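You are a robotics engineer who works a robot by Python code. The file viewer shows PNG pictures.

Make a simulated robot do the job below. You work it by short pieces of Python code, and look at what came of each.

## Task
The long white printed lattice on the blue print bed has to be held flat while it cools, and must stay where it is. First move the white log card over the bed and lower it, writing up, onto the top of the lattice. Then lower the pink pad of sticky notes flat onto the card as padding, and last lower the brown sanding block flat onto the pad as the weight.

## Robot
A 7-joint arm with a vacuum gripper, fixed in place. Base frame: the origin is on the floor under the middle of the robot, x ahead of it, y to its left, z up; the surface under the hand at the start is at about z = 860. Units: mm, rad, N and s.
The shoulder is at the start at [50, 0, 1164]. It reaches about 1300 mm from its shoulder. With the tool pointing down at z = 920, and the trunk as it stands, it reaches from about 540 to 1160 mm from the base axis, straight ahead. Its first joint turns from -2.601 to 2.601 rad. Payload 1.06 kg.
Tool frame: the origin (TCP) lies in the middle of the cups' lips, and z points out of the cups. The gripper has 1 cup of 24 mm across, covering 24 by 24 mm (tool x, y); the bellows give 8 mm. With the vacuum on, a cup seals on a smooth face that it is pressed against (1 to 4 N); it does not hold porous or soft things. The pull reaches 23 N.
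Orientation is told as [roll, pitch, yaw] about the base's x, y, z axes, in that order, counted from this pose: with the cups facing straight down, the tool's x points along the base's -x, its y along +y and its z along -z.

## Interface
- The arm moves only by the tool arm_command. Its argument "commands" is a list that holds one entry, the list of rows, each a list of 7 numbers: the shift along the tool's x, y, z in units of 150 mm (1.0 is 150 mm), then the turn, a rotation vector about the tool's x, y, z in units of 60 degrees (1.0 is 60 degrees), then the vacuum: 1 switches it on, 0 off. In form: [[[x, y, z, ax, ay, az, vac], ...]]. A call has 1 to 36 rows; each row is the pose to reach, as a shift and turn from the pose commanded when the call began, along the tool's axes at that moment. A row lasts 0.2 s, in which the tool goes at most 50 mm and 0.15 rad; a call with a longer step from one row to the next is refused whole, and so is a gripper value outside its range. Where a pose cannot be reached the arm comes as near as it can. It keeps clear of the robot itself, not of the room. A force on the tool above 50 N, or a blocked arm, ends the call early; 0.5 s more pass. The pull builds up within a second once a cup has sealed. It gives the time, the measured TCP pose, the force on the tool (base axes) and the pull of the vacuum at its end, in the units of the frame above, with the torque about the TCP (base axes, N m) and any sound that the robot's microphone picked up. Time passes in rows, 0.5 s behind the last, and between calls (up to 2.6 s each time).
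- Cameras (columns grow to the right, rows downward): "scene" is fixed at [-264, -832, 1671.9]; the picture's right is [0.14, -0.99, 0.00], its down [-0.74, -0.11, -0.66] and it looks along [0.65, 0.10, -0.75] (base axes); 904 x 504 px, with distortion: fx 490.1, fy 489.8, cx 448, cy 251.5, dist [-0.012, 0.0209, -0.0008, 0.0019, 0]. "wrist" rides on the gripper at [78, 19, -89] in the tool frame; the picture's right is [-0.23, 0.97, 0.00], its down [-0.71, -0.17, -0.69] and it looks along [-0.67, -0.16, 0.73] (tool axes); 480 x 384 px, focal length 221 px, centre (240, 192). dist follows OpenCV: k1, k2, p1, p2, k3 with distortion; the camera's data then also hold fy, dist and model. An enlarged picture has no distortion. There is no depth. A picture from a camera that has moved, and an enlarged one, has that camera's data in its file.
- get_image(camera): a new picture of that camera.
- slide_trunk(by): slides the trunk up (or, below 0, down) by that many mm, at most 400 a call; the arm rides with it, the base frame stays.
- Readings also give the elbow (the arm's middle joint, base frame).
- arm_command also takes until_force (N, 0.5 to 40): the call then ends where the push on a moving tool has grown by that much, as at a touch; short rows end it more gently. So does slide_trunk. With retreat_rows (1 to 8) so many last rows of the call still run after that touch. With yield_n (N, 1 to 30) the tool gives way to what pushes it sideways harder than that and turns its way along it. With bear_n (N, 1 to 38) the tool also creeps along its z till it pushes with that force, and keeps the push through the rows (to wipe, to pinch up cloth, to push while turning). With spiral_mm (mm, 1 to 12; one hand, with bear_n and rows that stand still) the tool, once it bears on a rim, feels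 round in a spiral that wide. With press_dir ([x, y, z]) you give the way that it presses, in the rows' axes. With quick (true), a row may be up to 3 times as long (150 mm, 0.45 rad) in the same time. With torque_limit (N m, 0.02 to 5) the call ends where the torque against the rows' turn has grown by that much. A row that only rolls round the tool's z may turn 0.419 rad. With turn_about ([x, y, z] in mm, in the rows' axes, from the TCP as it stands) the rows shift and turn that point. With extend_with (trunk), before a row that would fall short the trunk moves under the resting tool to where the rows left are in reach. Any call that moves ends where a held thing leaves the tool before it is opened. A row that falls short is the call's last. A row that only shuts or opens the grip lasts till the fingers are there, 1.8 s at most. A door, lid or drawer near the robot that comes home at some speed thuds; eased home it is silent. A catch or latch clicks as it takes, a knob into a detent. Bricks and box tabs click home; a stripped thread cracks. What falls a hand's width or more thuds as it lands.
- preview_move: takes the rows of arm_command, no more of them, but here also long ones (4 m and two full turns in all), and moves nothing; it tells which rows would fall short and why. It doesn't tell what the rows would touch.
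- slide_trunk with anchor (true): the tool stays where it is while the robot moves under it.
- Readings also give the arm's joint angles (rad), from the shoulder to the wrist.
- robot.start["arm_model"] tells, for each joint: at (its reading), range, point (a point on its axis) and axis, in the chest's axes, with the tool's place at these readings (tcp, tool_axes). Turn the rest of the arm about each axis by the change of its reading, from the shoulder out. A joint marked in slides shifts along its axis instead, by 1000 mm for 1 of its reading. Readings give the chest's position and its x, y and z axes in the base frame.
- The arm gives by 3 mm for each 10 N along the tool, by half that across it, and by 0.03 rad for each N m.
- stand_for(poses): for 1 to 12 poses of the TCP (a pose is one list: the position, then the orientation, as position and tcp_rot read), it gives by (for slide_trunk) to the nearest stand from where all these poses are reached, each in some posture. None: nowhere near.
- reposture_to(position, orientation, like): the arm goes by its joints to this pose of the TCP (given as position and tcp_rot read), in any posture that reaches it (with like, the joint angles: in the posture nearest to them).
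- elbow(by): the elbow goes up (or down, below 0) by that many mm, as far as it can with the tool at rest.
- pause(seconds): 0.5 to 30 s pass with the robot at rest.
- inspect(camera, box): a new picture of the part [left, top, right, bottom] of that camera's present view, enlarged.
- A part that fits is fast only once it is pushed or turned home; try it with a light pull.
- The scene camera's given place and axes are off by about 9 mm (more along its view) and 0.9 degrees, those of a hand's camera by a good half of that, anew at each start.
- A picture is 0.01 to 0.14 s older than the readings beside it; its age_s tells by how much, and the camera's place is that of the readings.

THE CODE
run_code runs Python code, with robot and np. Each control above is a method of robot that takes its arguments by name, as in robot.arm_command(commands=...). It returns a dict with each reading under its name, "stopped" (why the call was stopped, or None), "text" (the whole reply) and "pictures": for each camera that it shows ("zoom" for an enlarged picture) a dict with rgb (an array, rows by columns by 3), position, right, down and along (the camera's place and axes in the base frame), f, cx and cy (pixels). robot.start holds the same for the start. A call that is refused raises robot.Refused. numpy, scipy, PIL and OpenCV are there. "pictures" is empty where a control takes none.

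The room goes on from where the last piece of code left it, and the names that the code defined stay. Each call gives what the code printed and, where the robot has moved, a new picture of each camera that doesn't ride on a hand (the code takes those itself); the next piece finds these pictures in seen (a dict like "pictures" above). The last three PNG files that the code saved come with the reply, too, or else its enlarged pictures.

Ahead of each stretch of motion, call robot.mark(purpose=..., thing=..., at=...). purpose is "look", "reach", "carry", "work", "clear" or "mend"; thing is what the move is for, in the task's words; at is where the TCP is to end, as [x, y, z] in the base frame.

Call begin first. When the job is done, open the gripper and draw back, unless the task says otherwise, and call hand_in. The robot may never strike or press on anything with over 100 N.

Request:
begin()

```text
The code runs in /workdir/runs/start0.
t: 0.0
position: [295.2, -682.6, 1166.0]
tcp_rot: [0.0, 0.001, -0.001]
ft_force: [-0.8, -0.3, -0.1]
moment: [0.0, 0.02, -0.01]
pull: 0.1
joint angles: [1.225, 1.833, 0.147, 0.124, 0.0, -1.833, -1.225]
elbow: [261.8, -593.6, 1332.3]
trunk travel left (down, up): [-659.0, 51.0]
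chest position: [0.4, -0.1, 1164.9]
chest axes: [[1.0, 0.0002, 0.0001], [-0.0002, 1.0, 0.0001], [-0.0001, -0.0001, 1.0]]
at 0 s; pictures: scene
```

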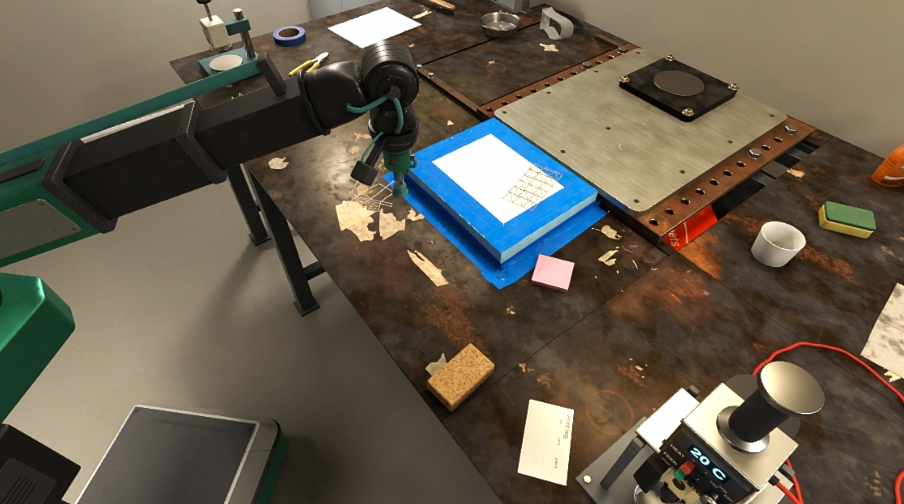

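```python
print({k:v for k,v in robot.start.items() if k!='pictures'})
from PIL import Image
p=robot.start['pictures']['scene']
print({k:v for k,v in p.items() if k!='rgb'})
Z={}
for n,b in dict(bed=[400,100,620,290],card=[410,330,610,500],lat=[480,140,590,230]).items():
    r=robot.inspect(camera='scene',box=b)
    Z[n]=r['pictures']['zoom']
    print({k:v for k,v in Z[n].items() if k!='rgb'},Z[n]['rgb'].shape)
    Image.fromarray(Z[n]['rgb']).save(n+'.png')
```

```text
{'stopped': None, 'text': 't: 0.0\nposition: [295.2, -682.6, 1166.0]\ntcp_rot: [0.0, 0.001, -0.001]\nft_force: [-0.8, -0.3, -0.1]\nmoment: [0.0, 0.02, -0.01]\npull: 0.1\njoint angles: [1.225, 1.833, 0.147, 0.124, 0.0, -1.833, -1.225]\nelbow: [261.8, -593.6, 1332.3]\ntrunk travel left (down, up): [-659.0, 51.0]\nchest position: [0.4, -0.1, 1164.9]\nchest axes: [[1.0, 0.0002, 0.0001], [-0.0002, 1.0, 0.0001], [-0.0001, -0.0001, 1.0]]', 't': 0.0, 'position': [295.2, -682.6, 1166.0], 'tcp_rot': [0.0, 0.001, -0.001], 'ft_force': [-0.8, -0.3, -0.1], 'moment': [0.0, 0.02, -0.01], 'pull': 0.1, 'joint angles': [1.225, 1.833, 0.147, 0.124, 0.0, -1.833, -1.225], 'elbow': [261.8, -593.6, 1332.3], 'trunk travel left (down, up)': [-659.0, 51.0], 'chest position': [0.4, -0.1, 1164.9], 'chest axes': [[1.0, 0.0002, 0.0001], [-0.0002, 1.0, 0.0001], [-0.0001, -0.0001, 1.0]], 'arm_model': {'at': [1.22522, 1.83294, 0.14626, 0.12444, 0.0, -1.83294, -1.2254], 'range': [[-2.56563, 2.56563], [0.66323, 2.40855], [0.0, 0.31416], [0.0, 0.31416], [-2.86234, 2.86234], [-2.00713, 2.00713], [-3.00197, 3.00197]], 'point': [[50.1, 0.1, -129.9], [50.1, 0.1, 0.1], [215.7, -460.0, 131.3], [263.0, -591.3, 168.7], [263.0, -591.3, 168.7], [295.7, -682.2, 194.6], [295.7, -682.2, 129.6]], 'axis': [[-0.0001, -0.0001, -1.0], [-0.9409, -0.3388, 0.0001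], [0.3272, -0.9087, 0.2591], [0.3272, -0.9087, 0.2591], [0.3272, -0.9087, 0.2591], [-0.9409, -0.3388, 0.0001], [-0.0001, -0.0001, -1.0]], 'slides': [False, False, True, True, False, False, False], 'tcp': [295.7, -682.2, 1.6], 'tool_axes': [[-1.0, -0.0002, 0.0001], [-0.0002, 1.0, -0.0001], [-0.0001, -0.0001, -1.0]]}}
{'position': array([-264. , -832. , 1671.9]), 'right': array([ 0.1441, -0.9896,  0.    ]), 'down': array([-0.743 , -0.1082, -0.6605]), 'along': array([ 0.6536,  0.0952, -0.7508]), 'f': 490.1, 'cx': 448.0, 'cy': 251.5, 'fy': 489.8, 'dist': array([-0.012 ,  0.0209, -0.0008,  0.0019,  0.    ]), 'model': 'radial', 'age_s': 0.109}
{'position': array([-264. , -832. , 1671.9]), 'right': array([ 0.1441, -0.9896,  0.    ]), 'down': array([-0.743 , -0.1082, -0.6605]), 'along': array([ 0.6536,  0.0952, -0.7508]), 'f': 1304.5, 'cx': 287.2, 'cy': 403.7, 'age_s': 0.109} (506, 904, 3)
{'position': array([-264. , -832. , 1671.9]), 'right': array([ 0.1441, -0.9896,  0.    ]), 'down': array([-0.743 , -0.1082, -0.6605]), 'along': array([ 0.6536,  0.0952, -0.7508]), 'f': 1452.5, 'cx': 268.8, 'cy': -232.9, 'age_s': 0.109} (506, 904, 3)
{'position': array([-264. , -832. , 1671.9]), 'right': array([ 0.1441, -0.9896,  0.    ]), 'down': array([-0.743 , -0.1082, -0.6605]), 'along': array([ 0.6536,  0.0952, -0.7508]), 'f': 2755.9, 'cx': -36.8, 'cy': 627.2, 'age_s': 0.109} (506, 904, 3)
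at 0 s; pictures: bed.png, card.png, lat.png
```

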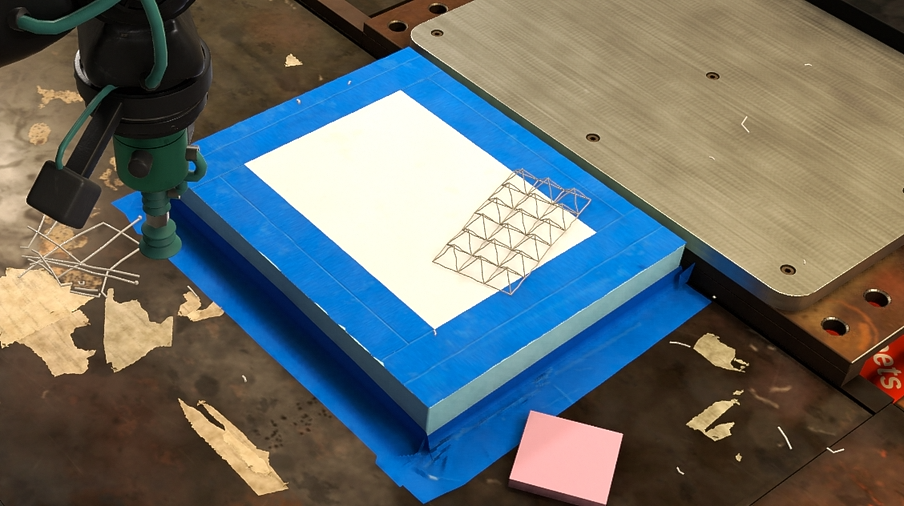

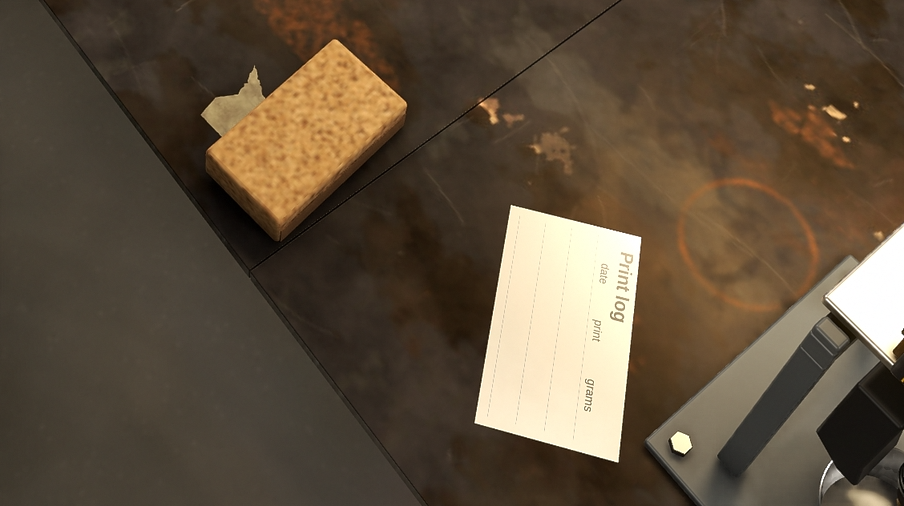

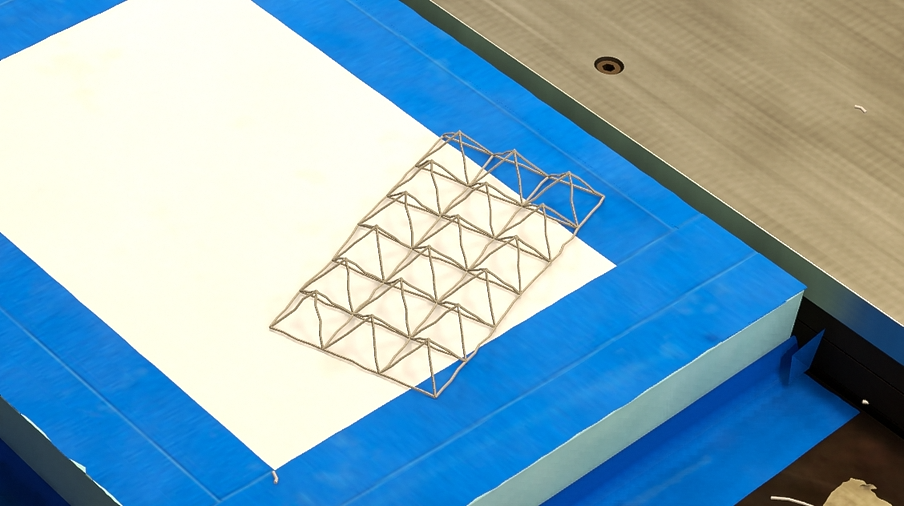

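```python
r=robot.get_image(camera='wrist')
W0=r['pictures']['wrist']
print(r['text'])
print({k:v for k,v in W0.items() if k!='rgb'})
Image.fromarray(W0['rgb']).resize((960,768),Image.LANCZOS).save('w0.png')
for n,b in dict(pad=[510,240,600,305],block=[415,335,510,420]).items():
    r=robot.inspect(camera='scene',box=b)
    Z[n]=r['pictures']['zoom']
    print({k:v for k,v in Z[n].items() if k!='rgb'},Z[n]['rgb'].shape)
    Image.fromarray(Z[n]['rgb']).save(n+'.png')
```

```text
taken
{'position': array([ 217.1, -663. , 1254.1]), 'right': array([2.360e-01, 9.717e-01, 8.000e-04]), 'down': array([ 0.7084, -0.1725,  0.6844]), 'along': array([ 0.6652, -0.161 , -0.7291]), 'f': 221.4, 'cx': 240.0, 'cy': 192.0, 'age_s': 0.129}
{'position': array([-264. , -832. , 1671.9]), 'right': array([ 0.1441, -0.9896,  0.    ]), 'down': array([-0.743 , -0.1082, -0.6605]), 'along': array([ 0.6536,  0.0952, -0.7508]), 'f': 3813.0, 'cx': -380.1, 'cy': 89.5, 'age_s': 0.109} (506, 904, 3)
{'position': array([-264. , -832. , 1671.9]), 'right': array([ 0.1441, -0.9896,  0.    ]), 'down': array([-0.743 , -0.1082, -0.6605]), 'along': array([ 0.6536,  0.0952, -0.7508]), 'f': 2907.7, 'cx': 366.5, 'cy': -496.0, 'age_s': 0.109} (506, 904, 3)
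at 0 s; pictures: w0.png, pad.png, block.png
```

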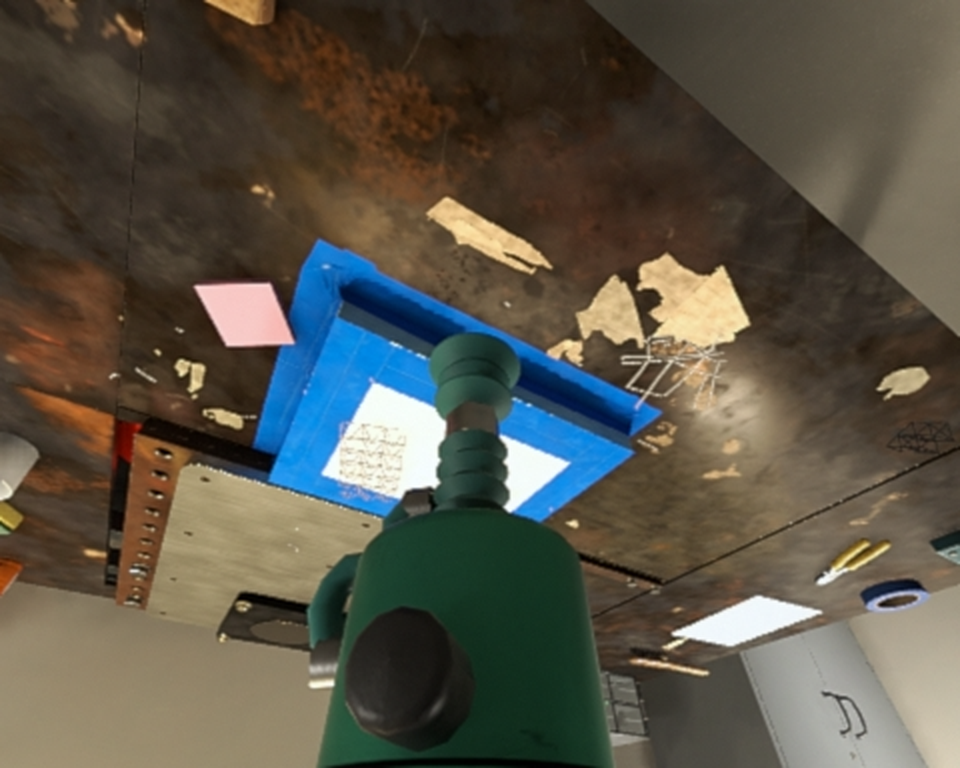

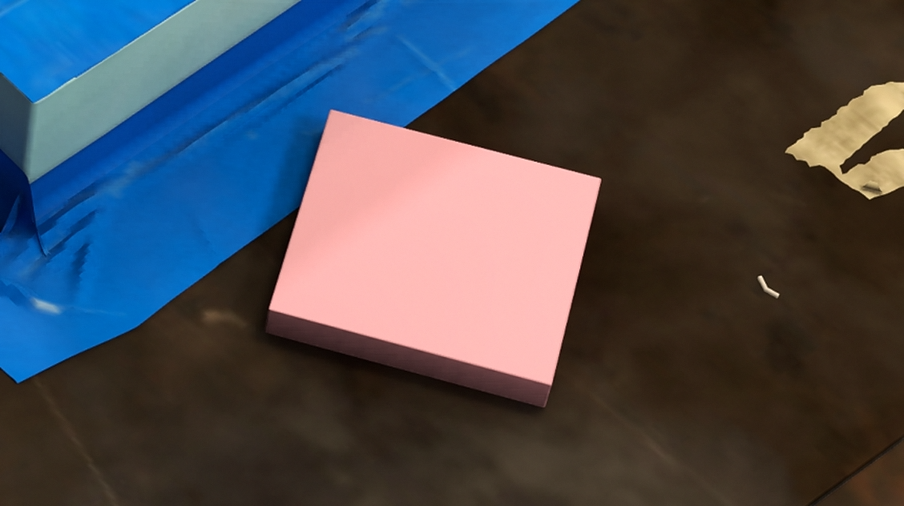

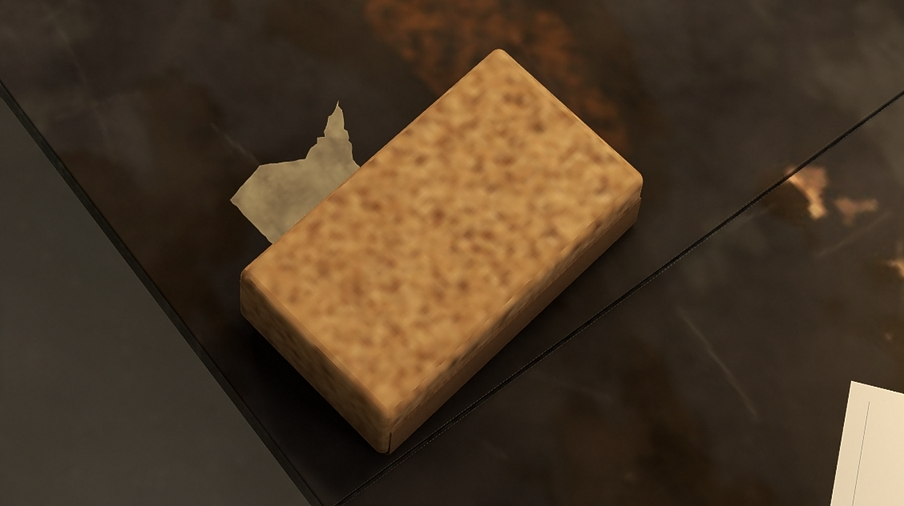

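```python
import cv2
for n,b in dict(wlat=[150,195,230,260],wpad=[85,110,185,190],wbed=[110,110,340,290]).items():
    r=robot.inspect(camera='wrist',box=b)
    Z[n]=r['pictures']['zoom']
    print({k:v for k,v in Z[n].items() if k!='rgb'},Z[n]['rgb'].shape)
    Image.fromarray(Z[n]['rgb']).resize((960,768),Image.LANCZOS).save(n+'.png')
def ray(c,u,v):
    if 'dist' in c:
        K=np.array([[c['f'],0,c['cx']],[0,c['fy'],c['cy']],[0,0,1]])
        x,y=cv2.undistortPoints(np.array([[[u,v]]],float),K,np.array(c['dist']))[0,0]
    else:
        x,y=(u-c['cx'])/c['f'],(v-c['cy'])/c['f']
    d=c['along']+x*c['right']+y*c['down']
    return np.array(c['position']),d/np.linalg.norm(d)
def onz(c,u,v,z):
    o,d=ray(c,u,v); return o+d*(z-o[2])/d[2]
def proj(c,P):
    q=np.array(P)-c['position']; z=q@c['along']
    return np.stack([c['cx']+c['f']*(q@c['right'])/z,c['cy']+c['f']*(q@c['down'])/z],-1)
def tri(*rs):
    A=np.zeros((3,3));b=np.zeros(3)
    for o,d in rs:
        M=np.eye(3)-np.outer(d,d);A+=M;b+=M@o
    P=np.linalg.solve(A,b)
    return P,[round(float(np.linalg.norm(np.cross(P-o,d))),1) for o,d in rs]
np.set_printoptions(precision=2,suppress=True)
def quad(c,pts,z):
    P=np.array([onz(c,u,v,z) for u,v in pts])
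    E=np.roll(P,-1,0)-P
    print('ctr',P.mean(0),'len',np.linalg.norm(E,axis=1),'ang',np.degrees(np.arctan2(E[:,1],E[:,0])))
    return P
quad(Z['card'],[(511,205),(641,237),(618,462),(475,423)],860)
quad(Z['pad'],[(331,110),(601,179),(551,385),(269,309)],875)
quad(Z['block'],[(499,47),(645,178),(388,425),(240,275)],890)
quad(Z['lat'],[(270,328),(436,397),(604,197),(444,135)],910)
```

```text
{'position': array([ 217.1, -663. , 1254.1]), 'right': array([2.360e-01, 9.717e-01, 8.000e-04]), 'down': array([ 0.7084, -0.1725,  0.6844]), 'along': array([ 0.6652, -0.161 , -0.7291]), 'f': 1307.8, 'cx': 535.4, 'cy': -17.7, 'age_s': 0.129} (384, 480, 3)
{'position': array([ 217.1, -663. , 1254.1]), 'right': array([2.360e-01, 9.717e-01, 8.000e-04]), 'down': array([ 0.7084, -0.1725,  0.6844]), 'along': array([ 0.6652, -0.161 , -0.7291]), 'f': 1062.6, 'cx': 744.0, 'cy': 393.6, 'age_s': 0.129} (384, 480, 3)
{'position': array([ 217.1, -663. , 1254.1]), 'right': array([2.360e-01, 9.717e-01, 8.000e-04]), 'down': array([ 0.7084, -0.1725,  0.6844]), 'along': array([ 0.6652, -0.161 , -0.7291]), 'f': 462.0, 'cx': 271.3, 'cy': 175.3, 'age_s': 0.129} (384, 480, 3)
ctr [  56.48 -949.8   860.  ] len [ 75.75 126.54  75.65 126.56] ang [-96.65 173.29  83.36  -6.66]
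ctr [ 406.96 -956.4   875.  ] len [74.85 74.36 75.   74.24] ang [-101.18  168.69   78.73  -11.42]
ctr [ 140.13 -796.6   890.  ] len [ 61.32 108.45  62.35 108.37] ang [-128.36  143.18   51.59  -37.37]
ctr [ 629.59 -903.05  910.  ] len [ 74.84 149.63  76.01 150.55] ang [-114.37  -26.62   64.91  153.84]
at 0 s; pictures: wlat.png, wpad.png, wbed.png
```

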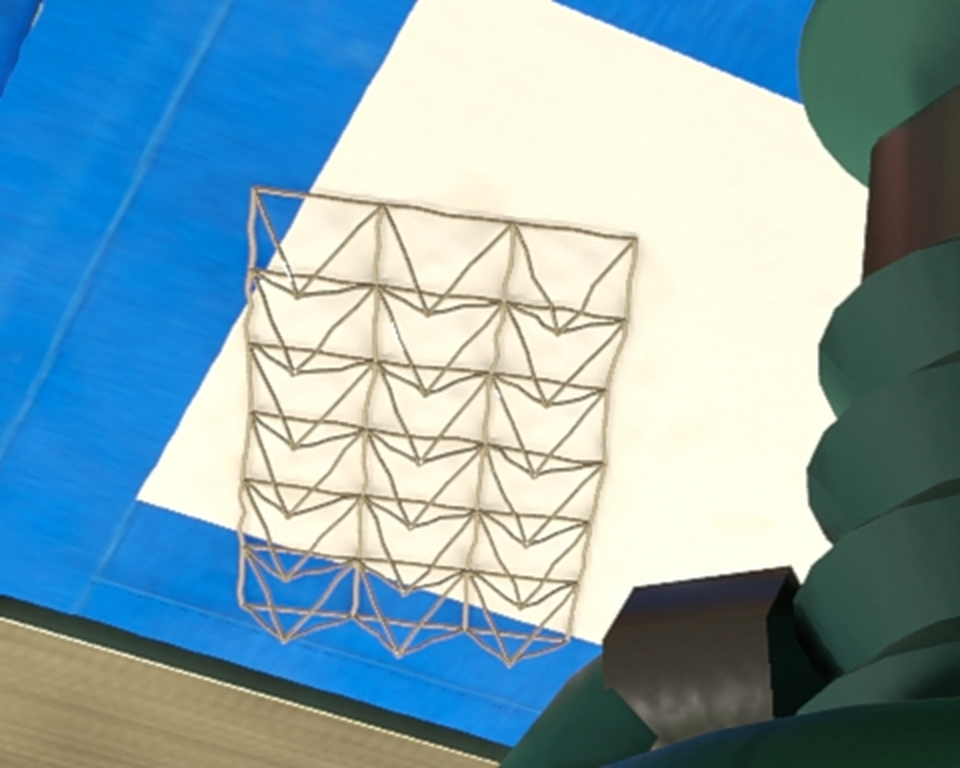

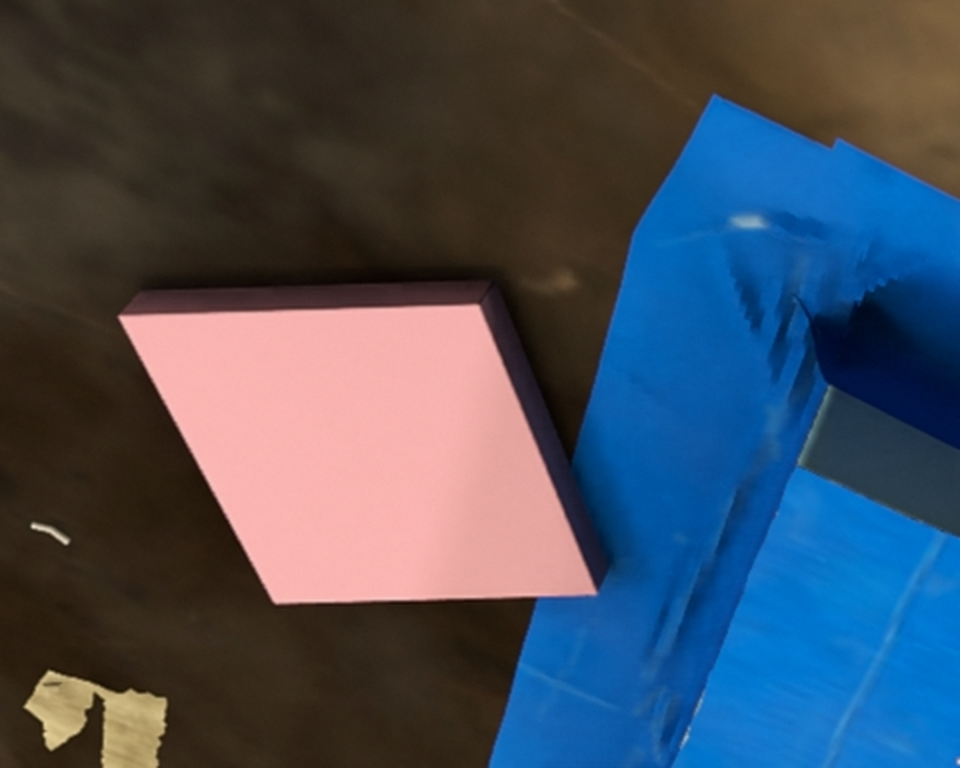

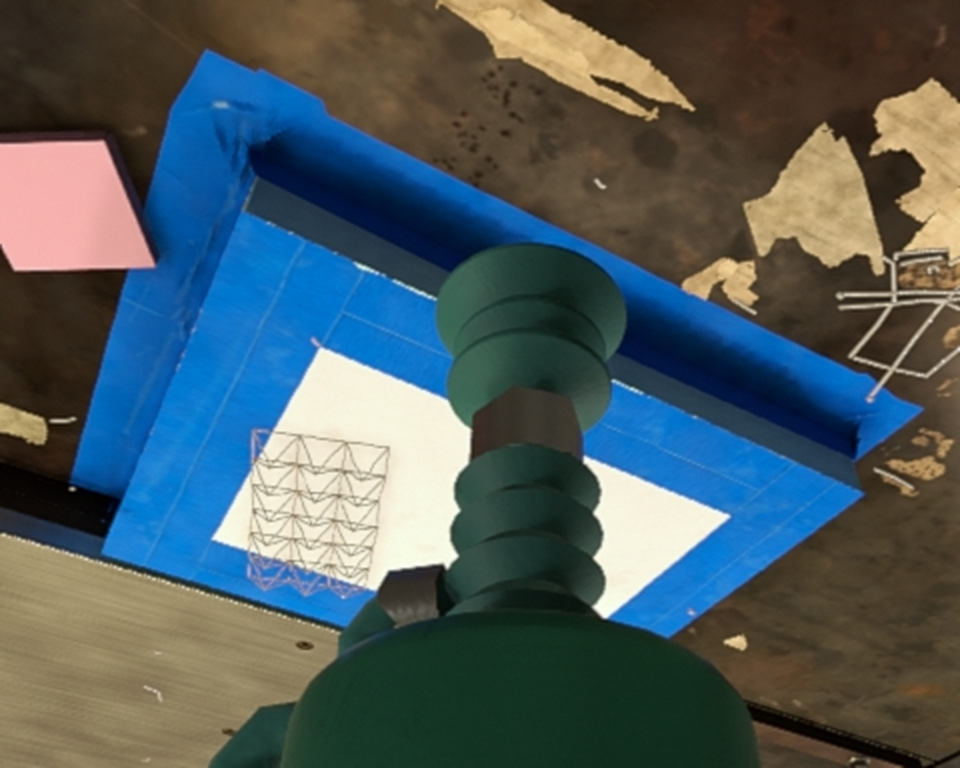

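```python
M=[ # name, (scene zoom,u,v),(wrist zoom,u,v at 2x)
('latA',('lat',270,328),('wlat',637,237)),
('latB',('lat',436,397),('wlat',255,188)),
('latC',('lat',604,197),('wlat',242,606)),
('latD',('lat',444,135),('wlat',569,639)),
('apA',('lat',315,293),('wlat',559,333)),
('apB',('lat',428,340),('wlat',297,296)),
('apC',('lat',569,173),('wlat',285,641)),
('apD',('lat',459,132),('wlat',510,665)),
('papC',('lat',616,266),('wlat',136,498)),
('pad1',('pad',331,110),('wpad',597,595)),
('pad2',('pad',601,179),('wpad',275,604)),
('pad3',('pad',551,385),('wpad',119,317)),
('pad4',('pad',269,309),('wpad',481,304)),
('pad3b',('pad',546,407),('wpad',141,291)),
('pad4b',('pad',266,332),('wpad',492,281)),
('tape',('pad',18,382),('wpad',715,94)),
('bedc',('pad',33,102),('wpad',798,465)),
('papA',('bed',245,164),('wbed',730,516)),
('papB',('bed',435,329),('wbed',320,347)),
('bedC',('bed',686,243),('wbed',103,553)),
('tapeL',('bed',111,203),('wbed',923,408)),
]
for n,a,b in M:
    print(n,*tri(ray(Z[a[0]],a[1],a[2]),ray(Z[b[0]],b[1]/2,b[2]/2)))
for yaw in [0,-0.35,-0.8,-1.2,-1.57]:
    print(yaw,robot.stand_for(poses=[[56,-950,858,0,0,yaw],[407,-956,870,0,0,yaw],[140,-797,885,0,0,yaw],[630,-903,920,0,0,yaw],[630,-903,1100,0,0,yaw]])['text'])
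```

```text
latA [ 571.34 -835.68  918.43] [1.9, 1.9]
latB [ 543.77 -903.58  915.43] [1.8, 1.8]
latC [ 674.59 -969.69  916.45] [1.2, 1.2]
latD [ 704.21 -901.2   917.72] [0.7, 0.7]
apA [ 577.31 -851.85  934.22] [2.1, 2.1]
apB [ 558.03 -897.74  932.  ] [1.7, 1.7]
apC [ 668.51 -952.42  932.12] [1.1, 1.1]
apD [ 686.2  -905.86  934.43] [1.0, 1.0]
papC [ 632.12 -974.55  915.19] [1.1, 1.1]
pad1 [ 457.21 -928.44  871.3 ] [2.6, 2.6]
pad2 [  443.41 -1002.46   869.91] [2.2, 2.2]
pad3 [ 370.77 -988.25  868.86] [2.3, 2.3]
pad4 [ 385.37 -914.12  869.22] [2.5, 2.5]
pad3b [ 370.95 -988.68  858.59] [2.1, 2.1]
pad4b [ 384.86 -914.64  860.24] [2.7, 2.7]
tape [ 358.84 -850.31  859.75] [2.9, 2.9]
bedc [ 411.49 -845.56  912.77] [2.7, 2.7]
papA [ 650.11 -660.61  940.43] [0.9, 0.9]
papB [ 494.08 -843.86  916.15] [2.1, 2.1]
bedC [  633.52 -1052.43   911.93] [1.0, 1.0]
tapeL [ 459.99 -594.38 1045.67] [1.4, 1.4]
0 by: None
-0.35 by: None
-0.8 by: None
-1.2 by: None
-1.57 by: None
at 0 s; pictures: scene
```

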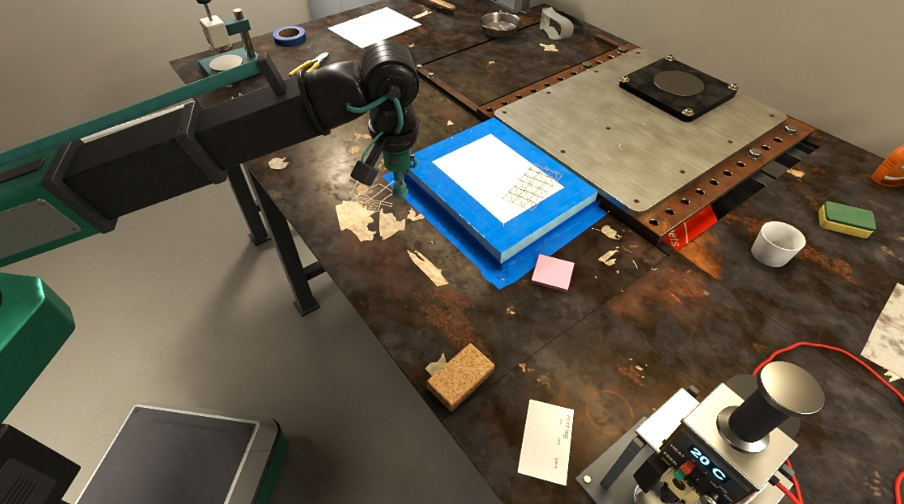

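```python
from scipy.spatial.transform import Rotation as Rot
R0=np.diag([-1.,1,-1])
def Rof(rpy): return Rot.from_euler('xyz',rpy).as_matrix()@R0
cmdP=np.array(robot.start['position']); cmdR=Rof(robot.start['tcp_rot'])
def row(P,R,vac):
    d=cmdR.T@(np.array(P,float)-cmdP)/150
    w=Rot.from_matrix(cmdR.T@R).as_rotvec()/np.radians(60)
    return [*map(float,d),*map(float,w),vac]
for P in [[56,-950,858],[407,-956,870],[140,-797,885],[625,-903,925],[625,-903,1000],[625,-903,1100]]:
    print(P,robot.stand_for(poses=[P+[0,0,0]])['text'])
    try: print('   ',robot.preview_move(commands=[[row(P,Rof([0,0,0]),0)]])['text'])
    except Exception as e: print(e)
```

```text
[56, -950, 858] by: 0.0
    every row is in reach
[407, -956, 870] by: 0.0
    every row is in reach
[140, -797, 885] by: 0.0
    every row is in reach
[625, -903, 925] by: None
    every row is in reach
[625, -903, 1000] by: None
    every row is in reach
[625, -903, 1100] by: None
    every row is in reach
at 0 s; pictures: scene
```

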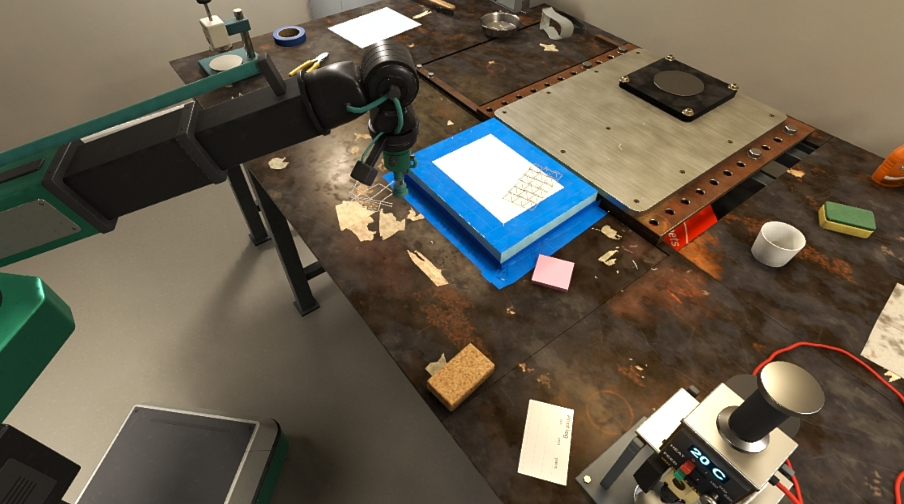

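```python
r=robot.inspect(camera='scene',box=[500,340,840,504]); Z['mach']=r['pictures']['zoom']
Image.fromarray(Z['mach']['rgb']).save('mach.png')
for uv in [(645,442),(850,257),(735,470)]: print(onz(Z['card'],*uv,868))
S0=robot.start['pictures']['scene']
for uv in [(636,431),(684,389),(722,382),(790,388)]:
    print(uv,[onz(S0,*uv,z) for z in (950,1000,1050,1100)])
r=robot.inspect(camera='scene',box=[340,130,450,210]); Z['cup0']=r['pictures']['zoom']
Image.fromarray(Z['cup0']['rgb']).save('cup0.png')
print(proj(Z['cup0'],robot.start['position']))
```

```text
[  -1.26 -992.66  868.  ]
[  116.38 -1110.49   868.  ]
[   -8.44 -1038.37   868.  ]
(636, 431) [array([   53.01, -1067.43,   950.  ]), array([   31.05, -1051.12,  1000.  ]), array([    9.1 , -1034.82,  1050.  ]), array([  -12.86, -1018.51,  1100.  ])]
(684, 389) [array([  132.31, -1149.08,   950.  ]), array([  104.86, -1127.12,  1000.  ]), array([   77.41, -1105.16,  1050.  ]), array([   49.96, -1083.19,  1100.  ])]
(722, 382) [array([  153.34, -1210.57,   950.  ]), array([  124.44, -1184.35,  1000.  ]), array([   95.53, -1158.13,  1050.  ]), array([   66.62, -1131.91,  1100.  ])]
(790, 388) [array([  158.29, -1313.15,   950.  ]), array([  129.04, -1279.82,  1000.  ]), array([   99.79, -1246.5 ,  1050.  ]), array([   70.54, -1213.17,  1100.  ])]
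[513.23 371.18]
at 0 s; pictures: mach.png, cup0.png
```

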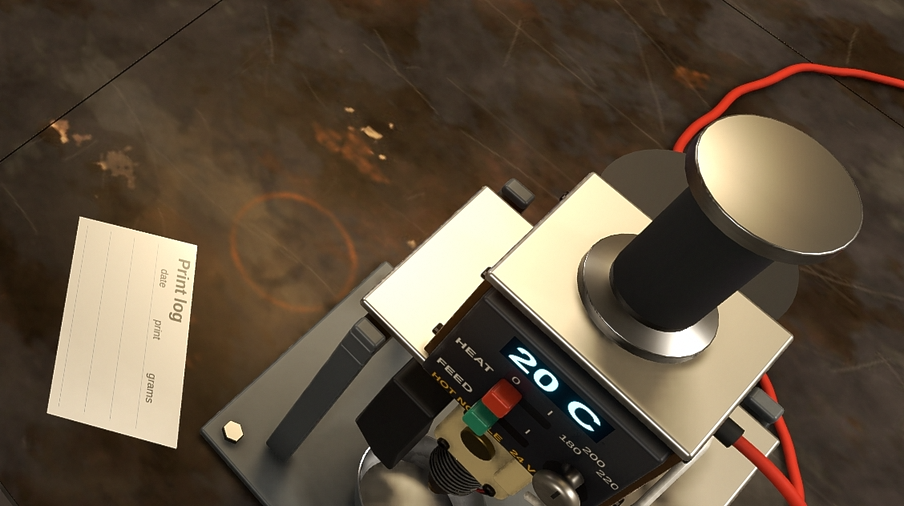

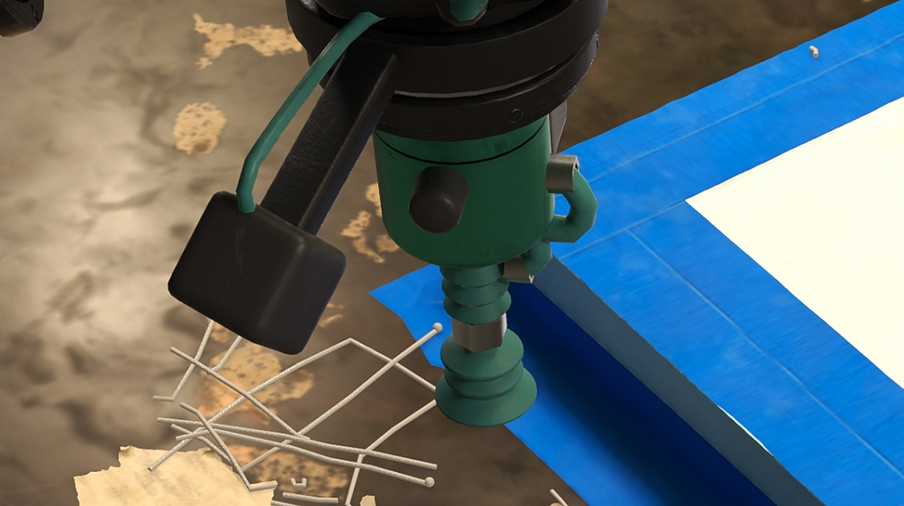

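```python
r=robot.inspect(camera='wrist',box=[195,155,285,227]); Z['wcup']=r['pictures']['zoom']
def circ(P,R,rad=12,n=72,dz=0):
    a=np.linspace(0,2*np.pi,n,endpoint=False)
    return np.array(P)+np.stack([rad*np.cos(a),rad*np.sin(a),0*a+dz],1)@R.T
def draw(c,Ps,name,s=1,col=(255,0,0)):
    im=cv2.resize(np.ascontiguousarray(c['rgb']),None,fx=s,fy=s,interpolation=cv2.INTER_CUBIC)
    for u,v in proj(c,np.array(Ps)): cv2.circle(im,(int(round(u*s)),int(round(v*s))),1,col,-1)
    Image.fromarray(im).save(name)
draw(Z['wcup'],circ(cmdP,cmdR),'a.png',2)
draw(Z['cup0'],circ(cmdP,cmdR),'b.png',1)
print(Z['cup0']['f'])
```

```text
3095.9
at 0 s; pictures: a.png, b.png
```

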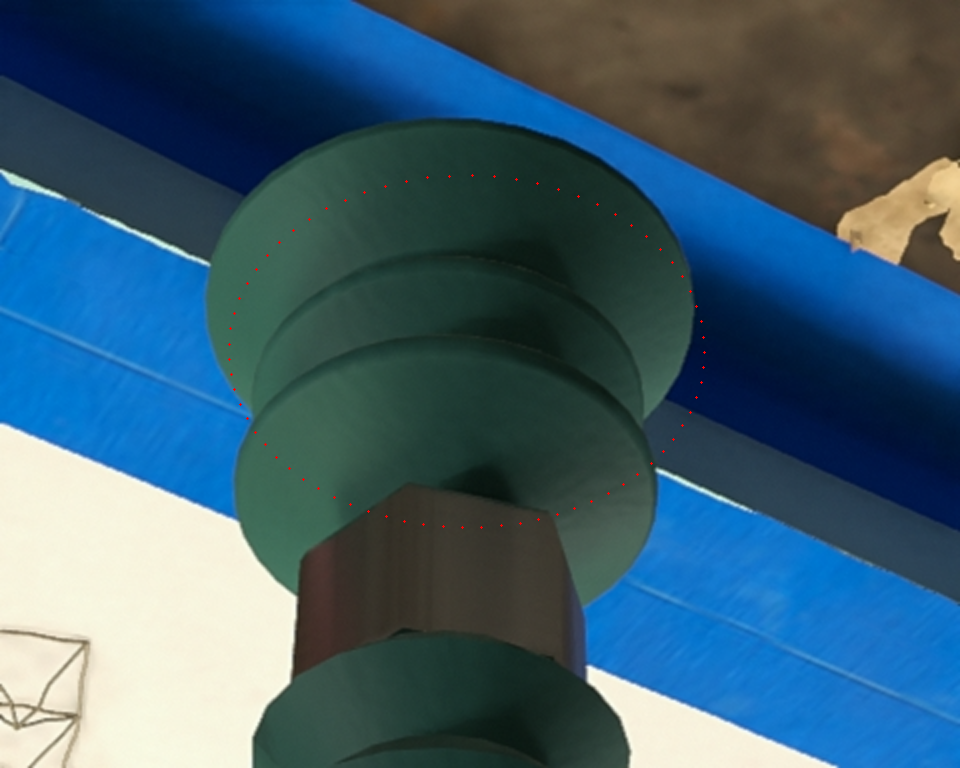

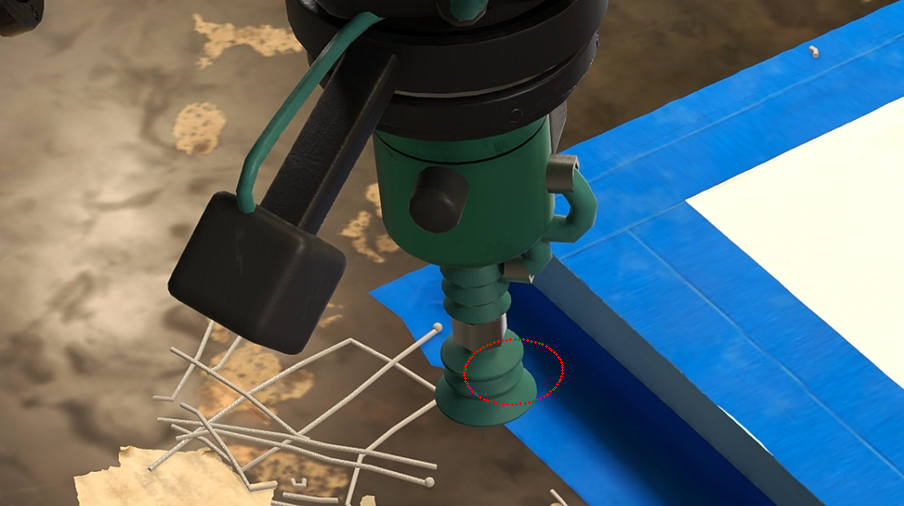

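```python
from scipy.optimize import least_squares
for k in ['wlat','wpad','wbed','wcup']: Z[k]['w']=True
W0['w']=True
def corr(c,x):
    d=x[6:12] if c.get('w') else x[:6]
    A=np.stack([c['right'],c['down'],c['along']],1)
    A2=A@Rot.from_rotvec(d[3:]/1000).as_matrix()
    o=dict(c);o.update(position=c['position']+A@d[:3],right=A2[:,0],down=A2[:,1],along=A2[:,2]);return o
OBS=[] # name,img,u,v
for n,a,b in M:
    if n in('papA','tapeL'): continue
    OBS+= [(n,a[0],a[1],a[2]),(n,b[0],b[1]/2,b[2]/2)]
pv=proj(Z['wcup'],cmdP)*2; print(pv)
KN=[(cmdP.copy(),'cup0',486,393.5,0.6),(cmdP.copy(),'wcup',225,(118+1.03*(pv[1]-175))/2,0.3)]
LEVEL=[['latA','latB','latC','latD'],['apA','apB','apC','apD'],['pad1','pad2','pad3','pad4'],['pad3b','pad4b','tape'],['papB','papC']]
ZK={}
def BA(show=True):
    global X,PT
    names=sorted({o[0] for o in OBS if sum(p[0]==o[0] for p in OBS)>1})
    P0=np.array([tri(*[ray(Z[i],u,v) for m,i,u,v in OBS if m==n])[0] for n in names])
    def res(x):
        P=dict(zip(names,x[12:].reshape(-1,3)));C={k:corr(Z[k],x) for k in {o[1] for o in OBS}|{k[1] for k in KN}}
        r=list(x[:12]/np.array([5,5,9,9,9,9,3,3,5,5,5,5]))
        for n,i,u,v in OBS:
            if n in P:
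                c=C[i];s=np.hypot(1.0,0.4*c['f']/np.linalg.norm(P[n]-c['position']))
                r+=list((proj(c,P[n])-[u,v])/s)
        for p,i,u,v,s in KN:
            c=C[i]; r+=list((proj(c,p)-[u,v])*np.linalg.norm(p-c['position'])/c['f']/s)
        for L in LEVEL:
            z=np.array([P[n][2] for n in L if n in P]); r+=list((z-z.mean())/0.5)
        for n,z in ZK.items(): r.append((P[n][2]-z)/0.6)
        return np.array(r)
    s=least_squares(res,np.r_[np.zeros(12),P0.ravel()],loss='soft_l1',f_scale=2)
    X=s.x[:12];PT=dict(zip(names,s.x[12:].reshape(-1,3)))
    sd=np.sqrt(np.diag(np.linalg.inv(s.jac.T@s.jac)))
    print('X',X,'cost',s.cost,'n',len(s.fun),'max',abs(s.fun).max())
    if show:
        for k,n in enumerate(names): print(n,PT[n],sd[12+3*k:15+3*k])
BA()
quad(corr(Z['card'],X),[(511,205),(641,237),(618,462),(475,423)],860)
quad(corr(Z['block'],X),[(499,47),(645,178),(388,425),(240,275)],890)
```

```text
[466.46 363.17]
X [ 3.11 -2.16  0.09  3.95  4.2   3.15  1.    2.3   0.55 -2.24 -1.58 -1.43] cost 3.2309804253662104 n 109 max 0.7674788104483828
apA [ 595.77 -859.82  924.98] [6.51 3.   5.49]
apB [ 573.38 -906.08  924.96] [6.26 3.54 5.48]
apC [ 687.06 -962.46  924.94] [7.99 4.47 5.53]
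apD [ 708.34 -915.71  925.02] [8.22 3.9  5.53]
bedC [  648.04 -1063.1    906.77] [8.16 5.96 6.33]
bedc [ 420.7  -851.32  908.57] [4.12 2.63 5.32]
latA [ 589.92 -843.25  908.51] [6.5  2.82 5.77]
latB [ 558.23 -911.8   908.52] [6.15 3.64 5.75]
latC [ 693.63 -980.29  908.58] [8.21 4.76 5.8 ]
latD [ 726.29 -910.77  908.43] [8.58 3.91 5.81]
pad1 [ 467.15 -935.61  866.56] [5.07 3.85 6.13]
pad2 [  452.03 -1010.07   866.51] [5.07 4.86 6.16]
pad3 [ 377.66 -994.81  866.54] [4.23 4.59 6.14]
pad3b [ 377.55 -994.98  856.86] [4.24 4.62 6.23]
pad4 [ 392.86 -920.08  866.49] [4.2  3.59 6.12]
pad4b [ 392.52 -920.68  857.07] [4.22 3.62 6.2 ]
papB [ 507.96 -850.78  908.63] [5.51 2.84 5.83]
papC [ 648.47 -984.49  908.59] [7.57 4.74 5.83]
tape [ 365.97 -855.32  857.1 ] [3.83 2.77 6.18]
ctr [  62.4 -955.1  860. ] len [ 76.03 127.18  75.89 127.2 ] ang [-96.94 172.96  83.07  -6.97]
ctr [ 147.18 -801.79  890.  ] len [ 61.61 109.01  62.62 108.94] ang [-128.71  142.94   51.25  -37.59]
at 0 s; pictures: none, as the robot has not moved
```

```python
from math import comb
cmdYaw=-0.001
def plan(ctrl,yaw,vac,step=42):
    C=np.array([cmdP]+[np.array(c,float) for c in ctrl]);n=len(C)-1
    t=np.linspace(0,1,400)
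    B=sum(comb(n,k)*(t**k*(1-t)**(n-k))[:,None]*C[k] for k in range(n+1))
    s=np.r_[0,np.cumsum(np.linalg.norm(np.diff(B,axis=0),axis=1))]
    N=max(2,int(np.ceil(max(s[-1]/step,abs(yaw-cmdYaw)/0.12)*1.34)))
    u=np.arange(1,N+1)/N;a=.25
    e=np.where(u<a,u*u/(2*a),np.where(u>1-a,1-a-(1-u)**2/(2*a),u-a/2))/(1-a)
    Ps=np.stack([np.interp(e*s[-1],s,B[:,k]) for k in range(3)],1)
    return Ps,[row(p,Rof([0,0,cmdYaw+(yaw-cmdYaw)*f]),vac) for p,f in zip(Ps,e)]
def go(ctrl,yaw,vac,step=42,**kw):
    global cmdP,cmdR,cmdYaw,last
    Ps,rows=plan(ctrl,yaw,vac,step)
    pv=robot.preview_move(commands=[rows])['text']
    assert 'every row is in reach' in pv,pv
    last=robot.arm_command(commands=[rows],**kw)
    print(last['text'])
    cmdP=Ps[-1] if not last['stopped'] else np.array(last['position'])
    cmdYaw=yaw if not last['stopped'] else last['tcp_rot'][2];cmdR=Rof([0,0,cmdYaw])
    return last
def wpic(n,box=None,save=True):
    c=robot.get_image(camera='wrist')['pictures']['wrist'] if box is None else robot.inspect(camera='wrist',box=box)['pictures']['zoom']
    c['w']=True;Z[n]=c
    if save: Image.fromarray(c['rgb']).resize((960,768),Image.LANCZOS).save(n+'.png')
    return c
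def spic(n,P,h=45):
    u,v=proj(corr(S0,X),np.array(P,float)); v=min(max(v,h),504-h)
    c=robot.inspect(camera='scene',box=[int(u-h),int(v-h),int(u+h),int(v+h)])['pictures']['zoom'];Z[n]=c
    Image.fromarray(c['rgb']).save(n+'.png');return c
robot.mark(purpose='reach',thing='white log card',at=[62,-955,860])
go([[130,-860,1100],[62,-955,1000],[62,-955,915]],0,0)
P1=np.array(last['position'])
wpic('w1');spic('cup1',P1,60)
```

```text
t: 3.5
position: [63.8, -954.8, 916.6]
tcp_rot: [0.0, 0.001, -0.001]
ft_force: [-0.5, -0.5, 0.2]
moment: [0.0, 0.0, -0.02]
pull: 0.0
joint angles: [1.557, 1.513, 0.248, 0.229, 0.0, -1.513, -1.557]
elbow: [61.0, -856.4, 1114.3]
joints allow a turn about the tool's z of: [4.538, -1.396]
trunk travel left (down, up): [-659.0, 51.0]
chest position: [0.4, -0.1, 1164.9]
chest axes: [[1.0, 0.0, 0.0001], [0.0, 1.0, 0.0001], [-0.0001, -0.0001, 1.0]]
at 4 s; pictures: scene, w1.png, cup1.png
```

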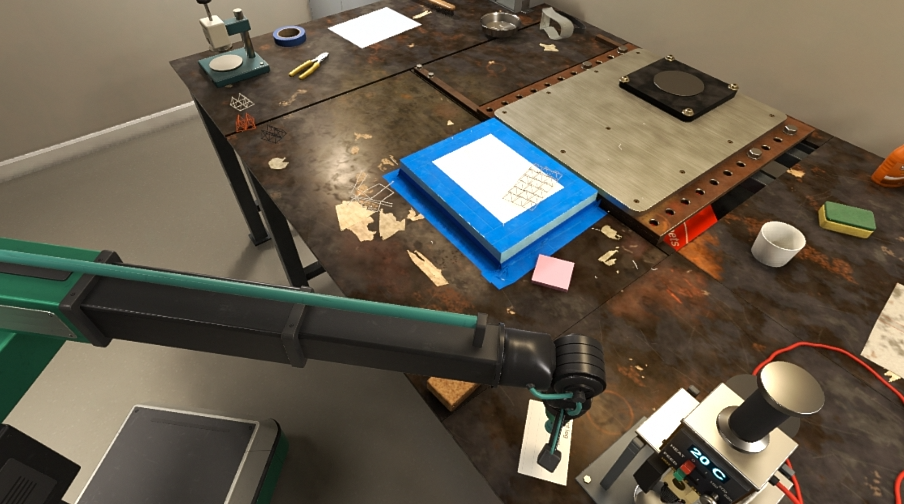

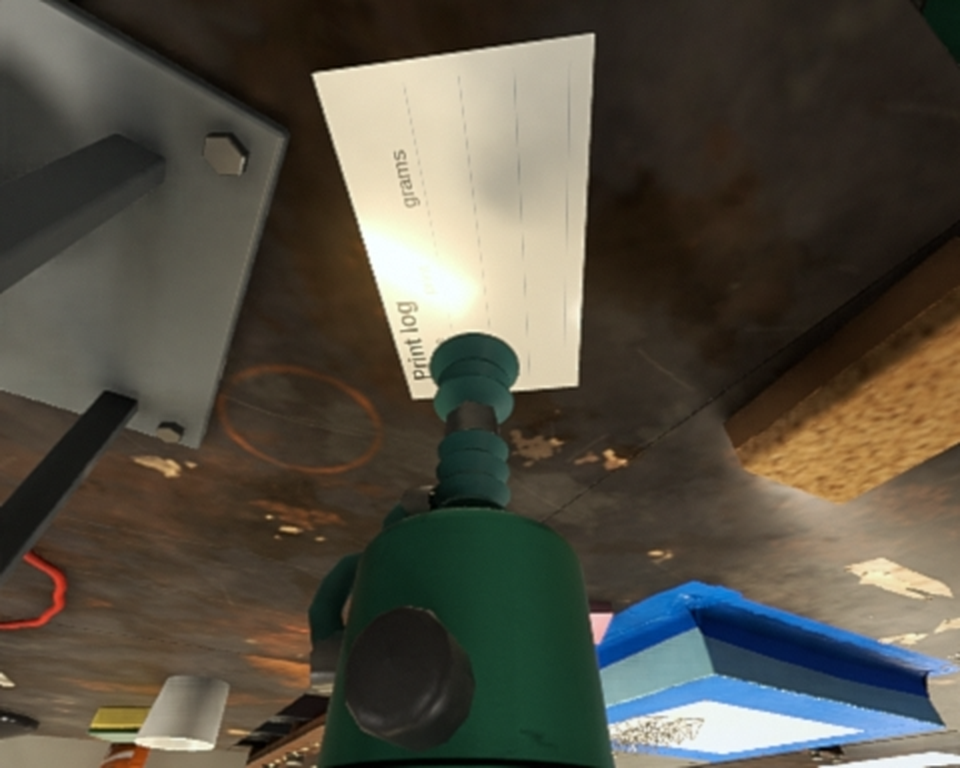

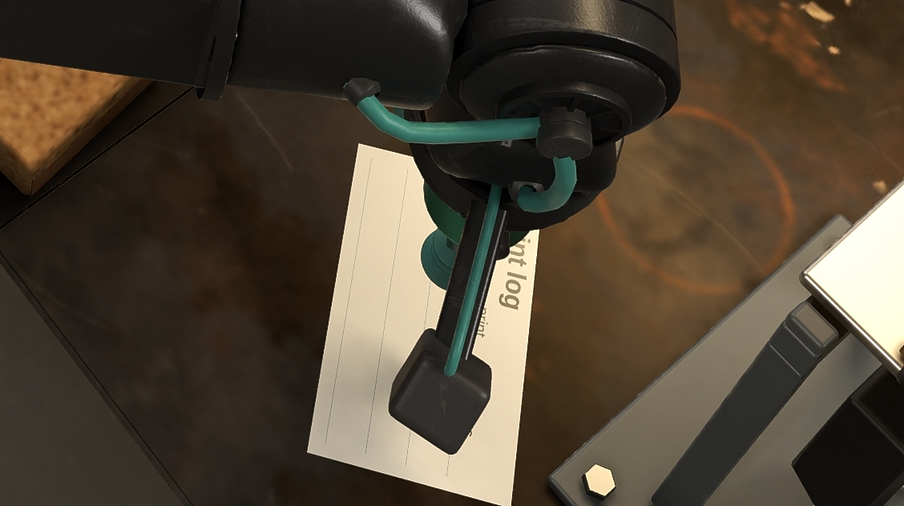

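```python
for n,a,b in zip(['c1','c2','c3','c4'],[(511,205),(641,237),(618,462),(475,423)],[(578,386),(412,399),(312,74),(595,33)]):
    OBS+=[(n,'card',*a),(n,'w1',b[0]/2,b[1]/2)]
LEVEL.append(['c1','c2','c3','c4'])
BA()
print(Z['w1']['position'])
wpic('w1bed',[290,270,430,384]); wpic('w1blk',[340,100,480,270]);
```

```text
X [ 4.34 -2.92  4.01  4.13  2.7  -1.87  0.92  2.2   0.1  -3.08 -0.74 -6.39] cost 4.426337091440823 n 129 max 1.2771206916761098
apA [ 593.7  -857.91  928.12] [3.98 1.44 3.05]
apB [ 571.76 -903.99  928.11] [3.89 1.51 3.03]
apC [ 685.09 -959.56  928.13] [4.74 1.91 3.08]
apD [ 705.91 -912.97  928.19] [4.84 1.81 3.09]
bedC [  646.48 -1059.62   910.57] [5.35 2.41 3.89]
bedc [ 419.99 -850.38  911.44] [3.02 1.1  2.74]
c1 [ 133.24 -925.48  860.04] [2.78 0.92 3.23]
c2 [  124.43 -1001.07   860.03] [2.83 1.17 3.24]
c3 [  -1.44 -986.01  860.02] [2.35 1.04 3.24]
c4 [   7.34 -910.72  860.01] [2.31 0.8  3.25]
latA [ 587.74 -841.5   911.79] [4.02 1.44 3.17]
latB [ 556.72 -909.78  911.81] [3.91 1.54 3.14]
latC [ 691.7  -977.28  911.92] [4.91 2.04 3.2 ]
latD [ 723.69 -908.    911.74] [5.08 1.88 3.21]
pad1 [ 466.35 -933.95  870.17] [3.59 1.37 3.05]
pad2 [  451.74 -1008.04   870.16] [3.66 1.52 3.07]
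pad3 [ 377.76 -993.21  870.17] [3.37 1.34 3.05]
pad3b [ 377.71 -993.44  860.45] [3.39 1.37 3.05]
pad4 [ 392.46 -918.84  870.08] [3.28 1.2  3.03]
pad4b [ 392.2  -919.5   860.61] [3.3  1.23 3.02]
papB [ 506.28 -849.33  912.03] [3.72 1.41 3.25]
papC [ 646.74 -981.61  912.02] [4.62 1.91 3.24]
tape [ 365.46 -854.65  860.6 ] [3.11 1.1  3.  ]
[ -13.5 -936.4 1004. ]
at 4 s; pictures: w1bed.png, w1blk.png
```

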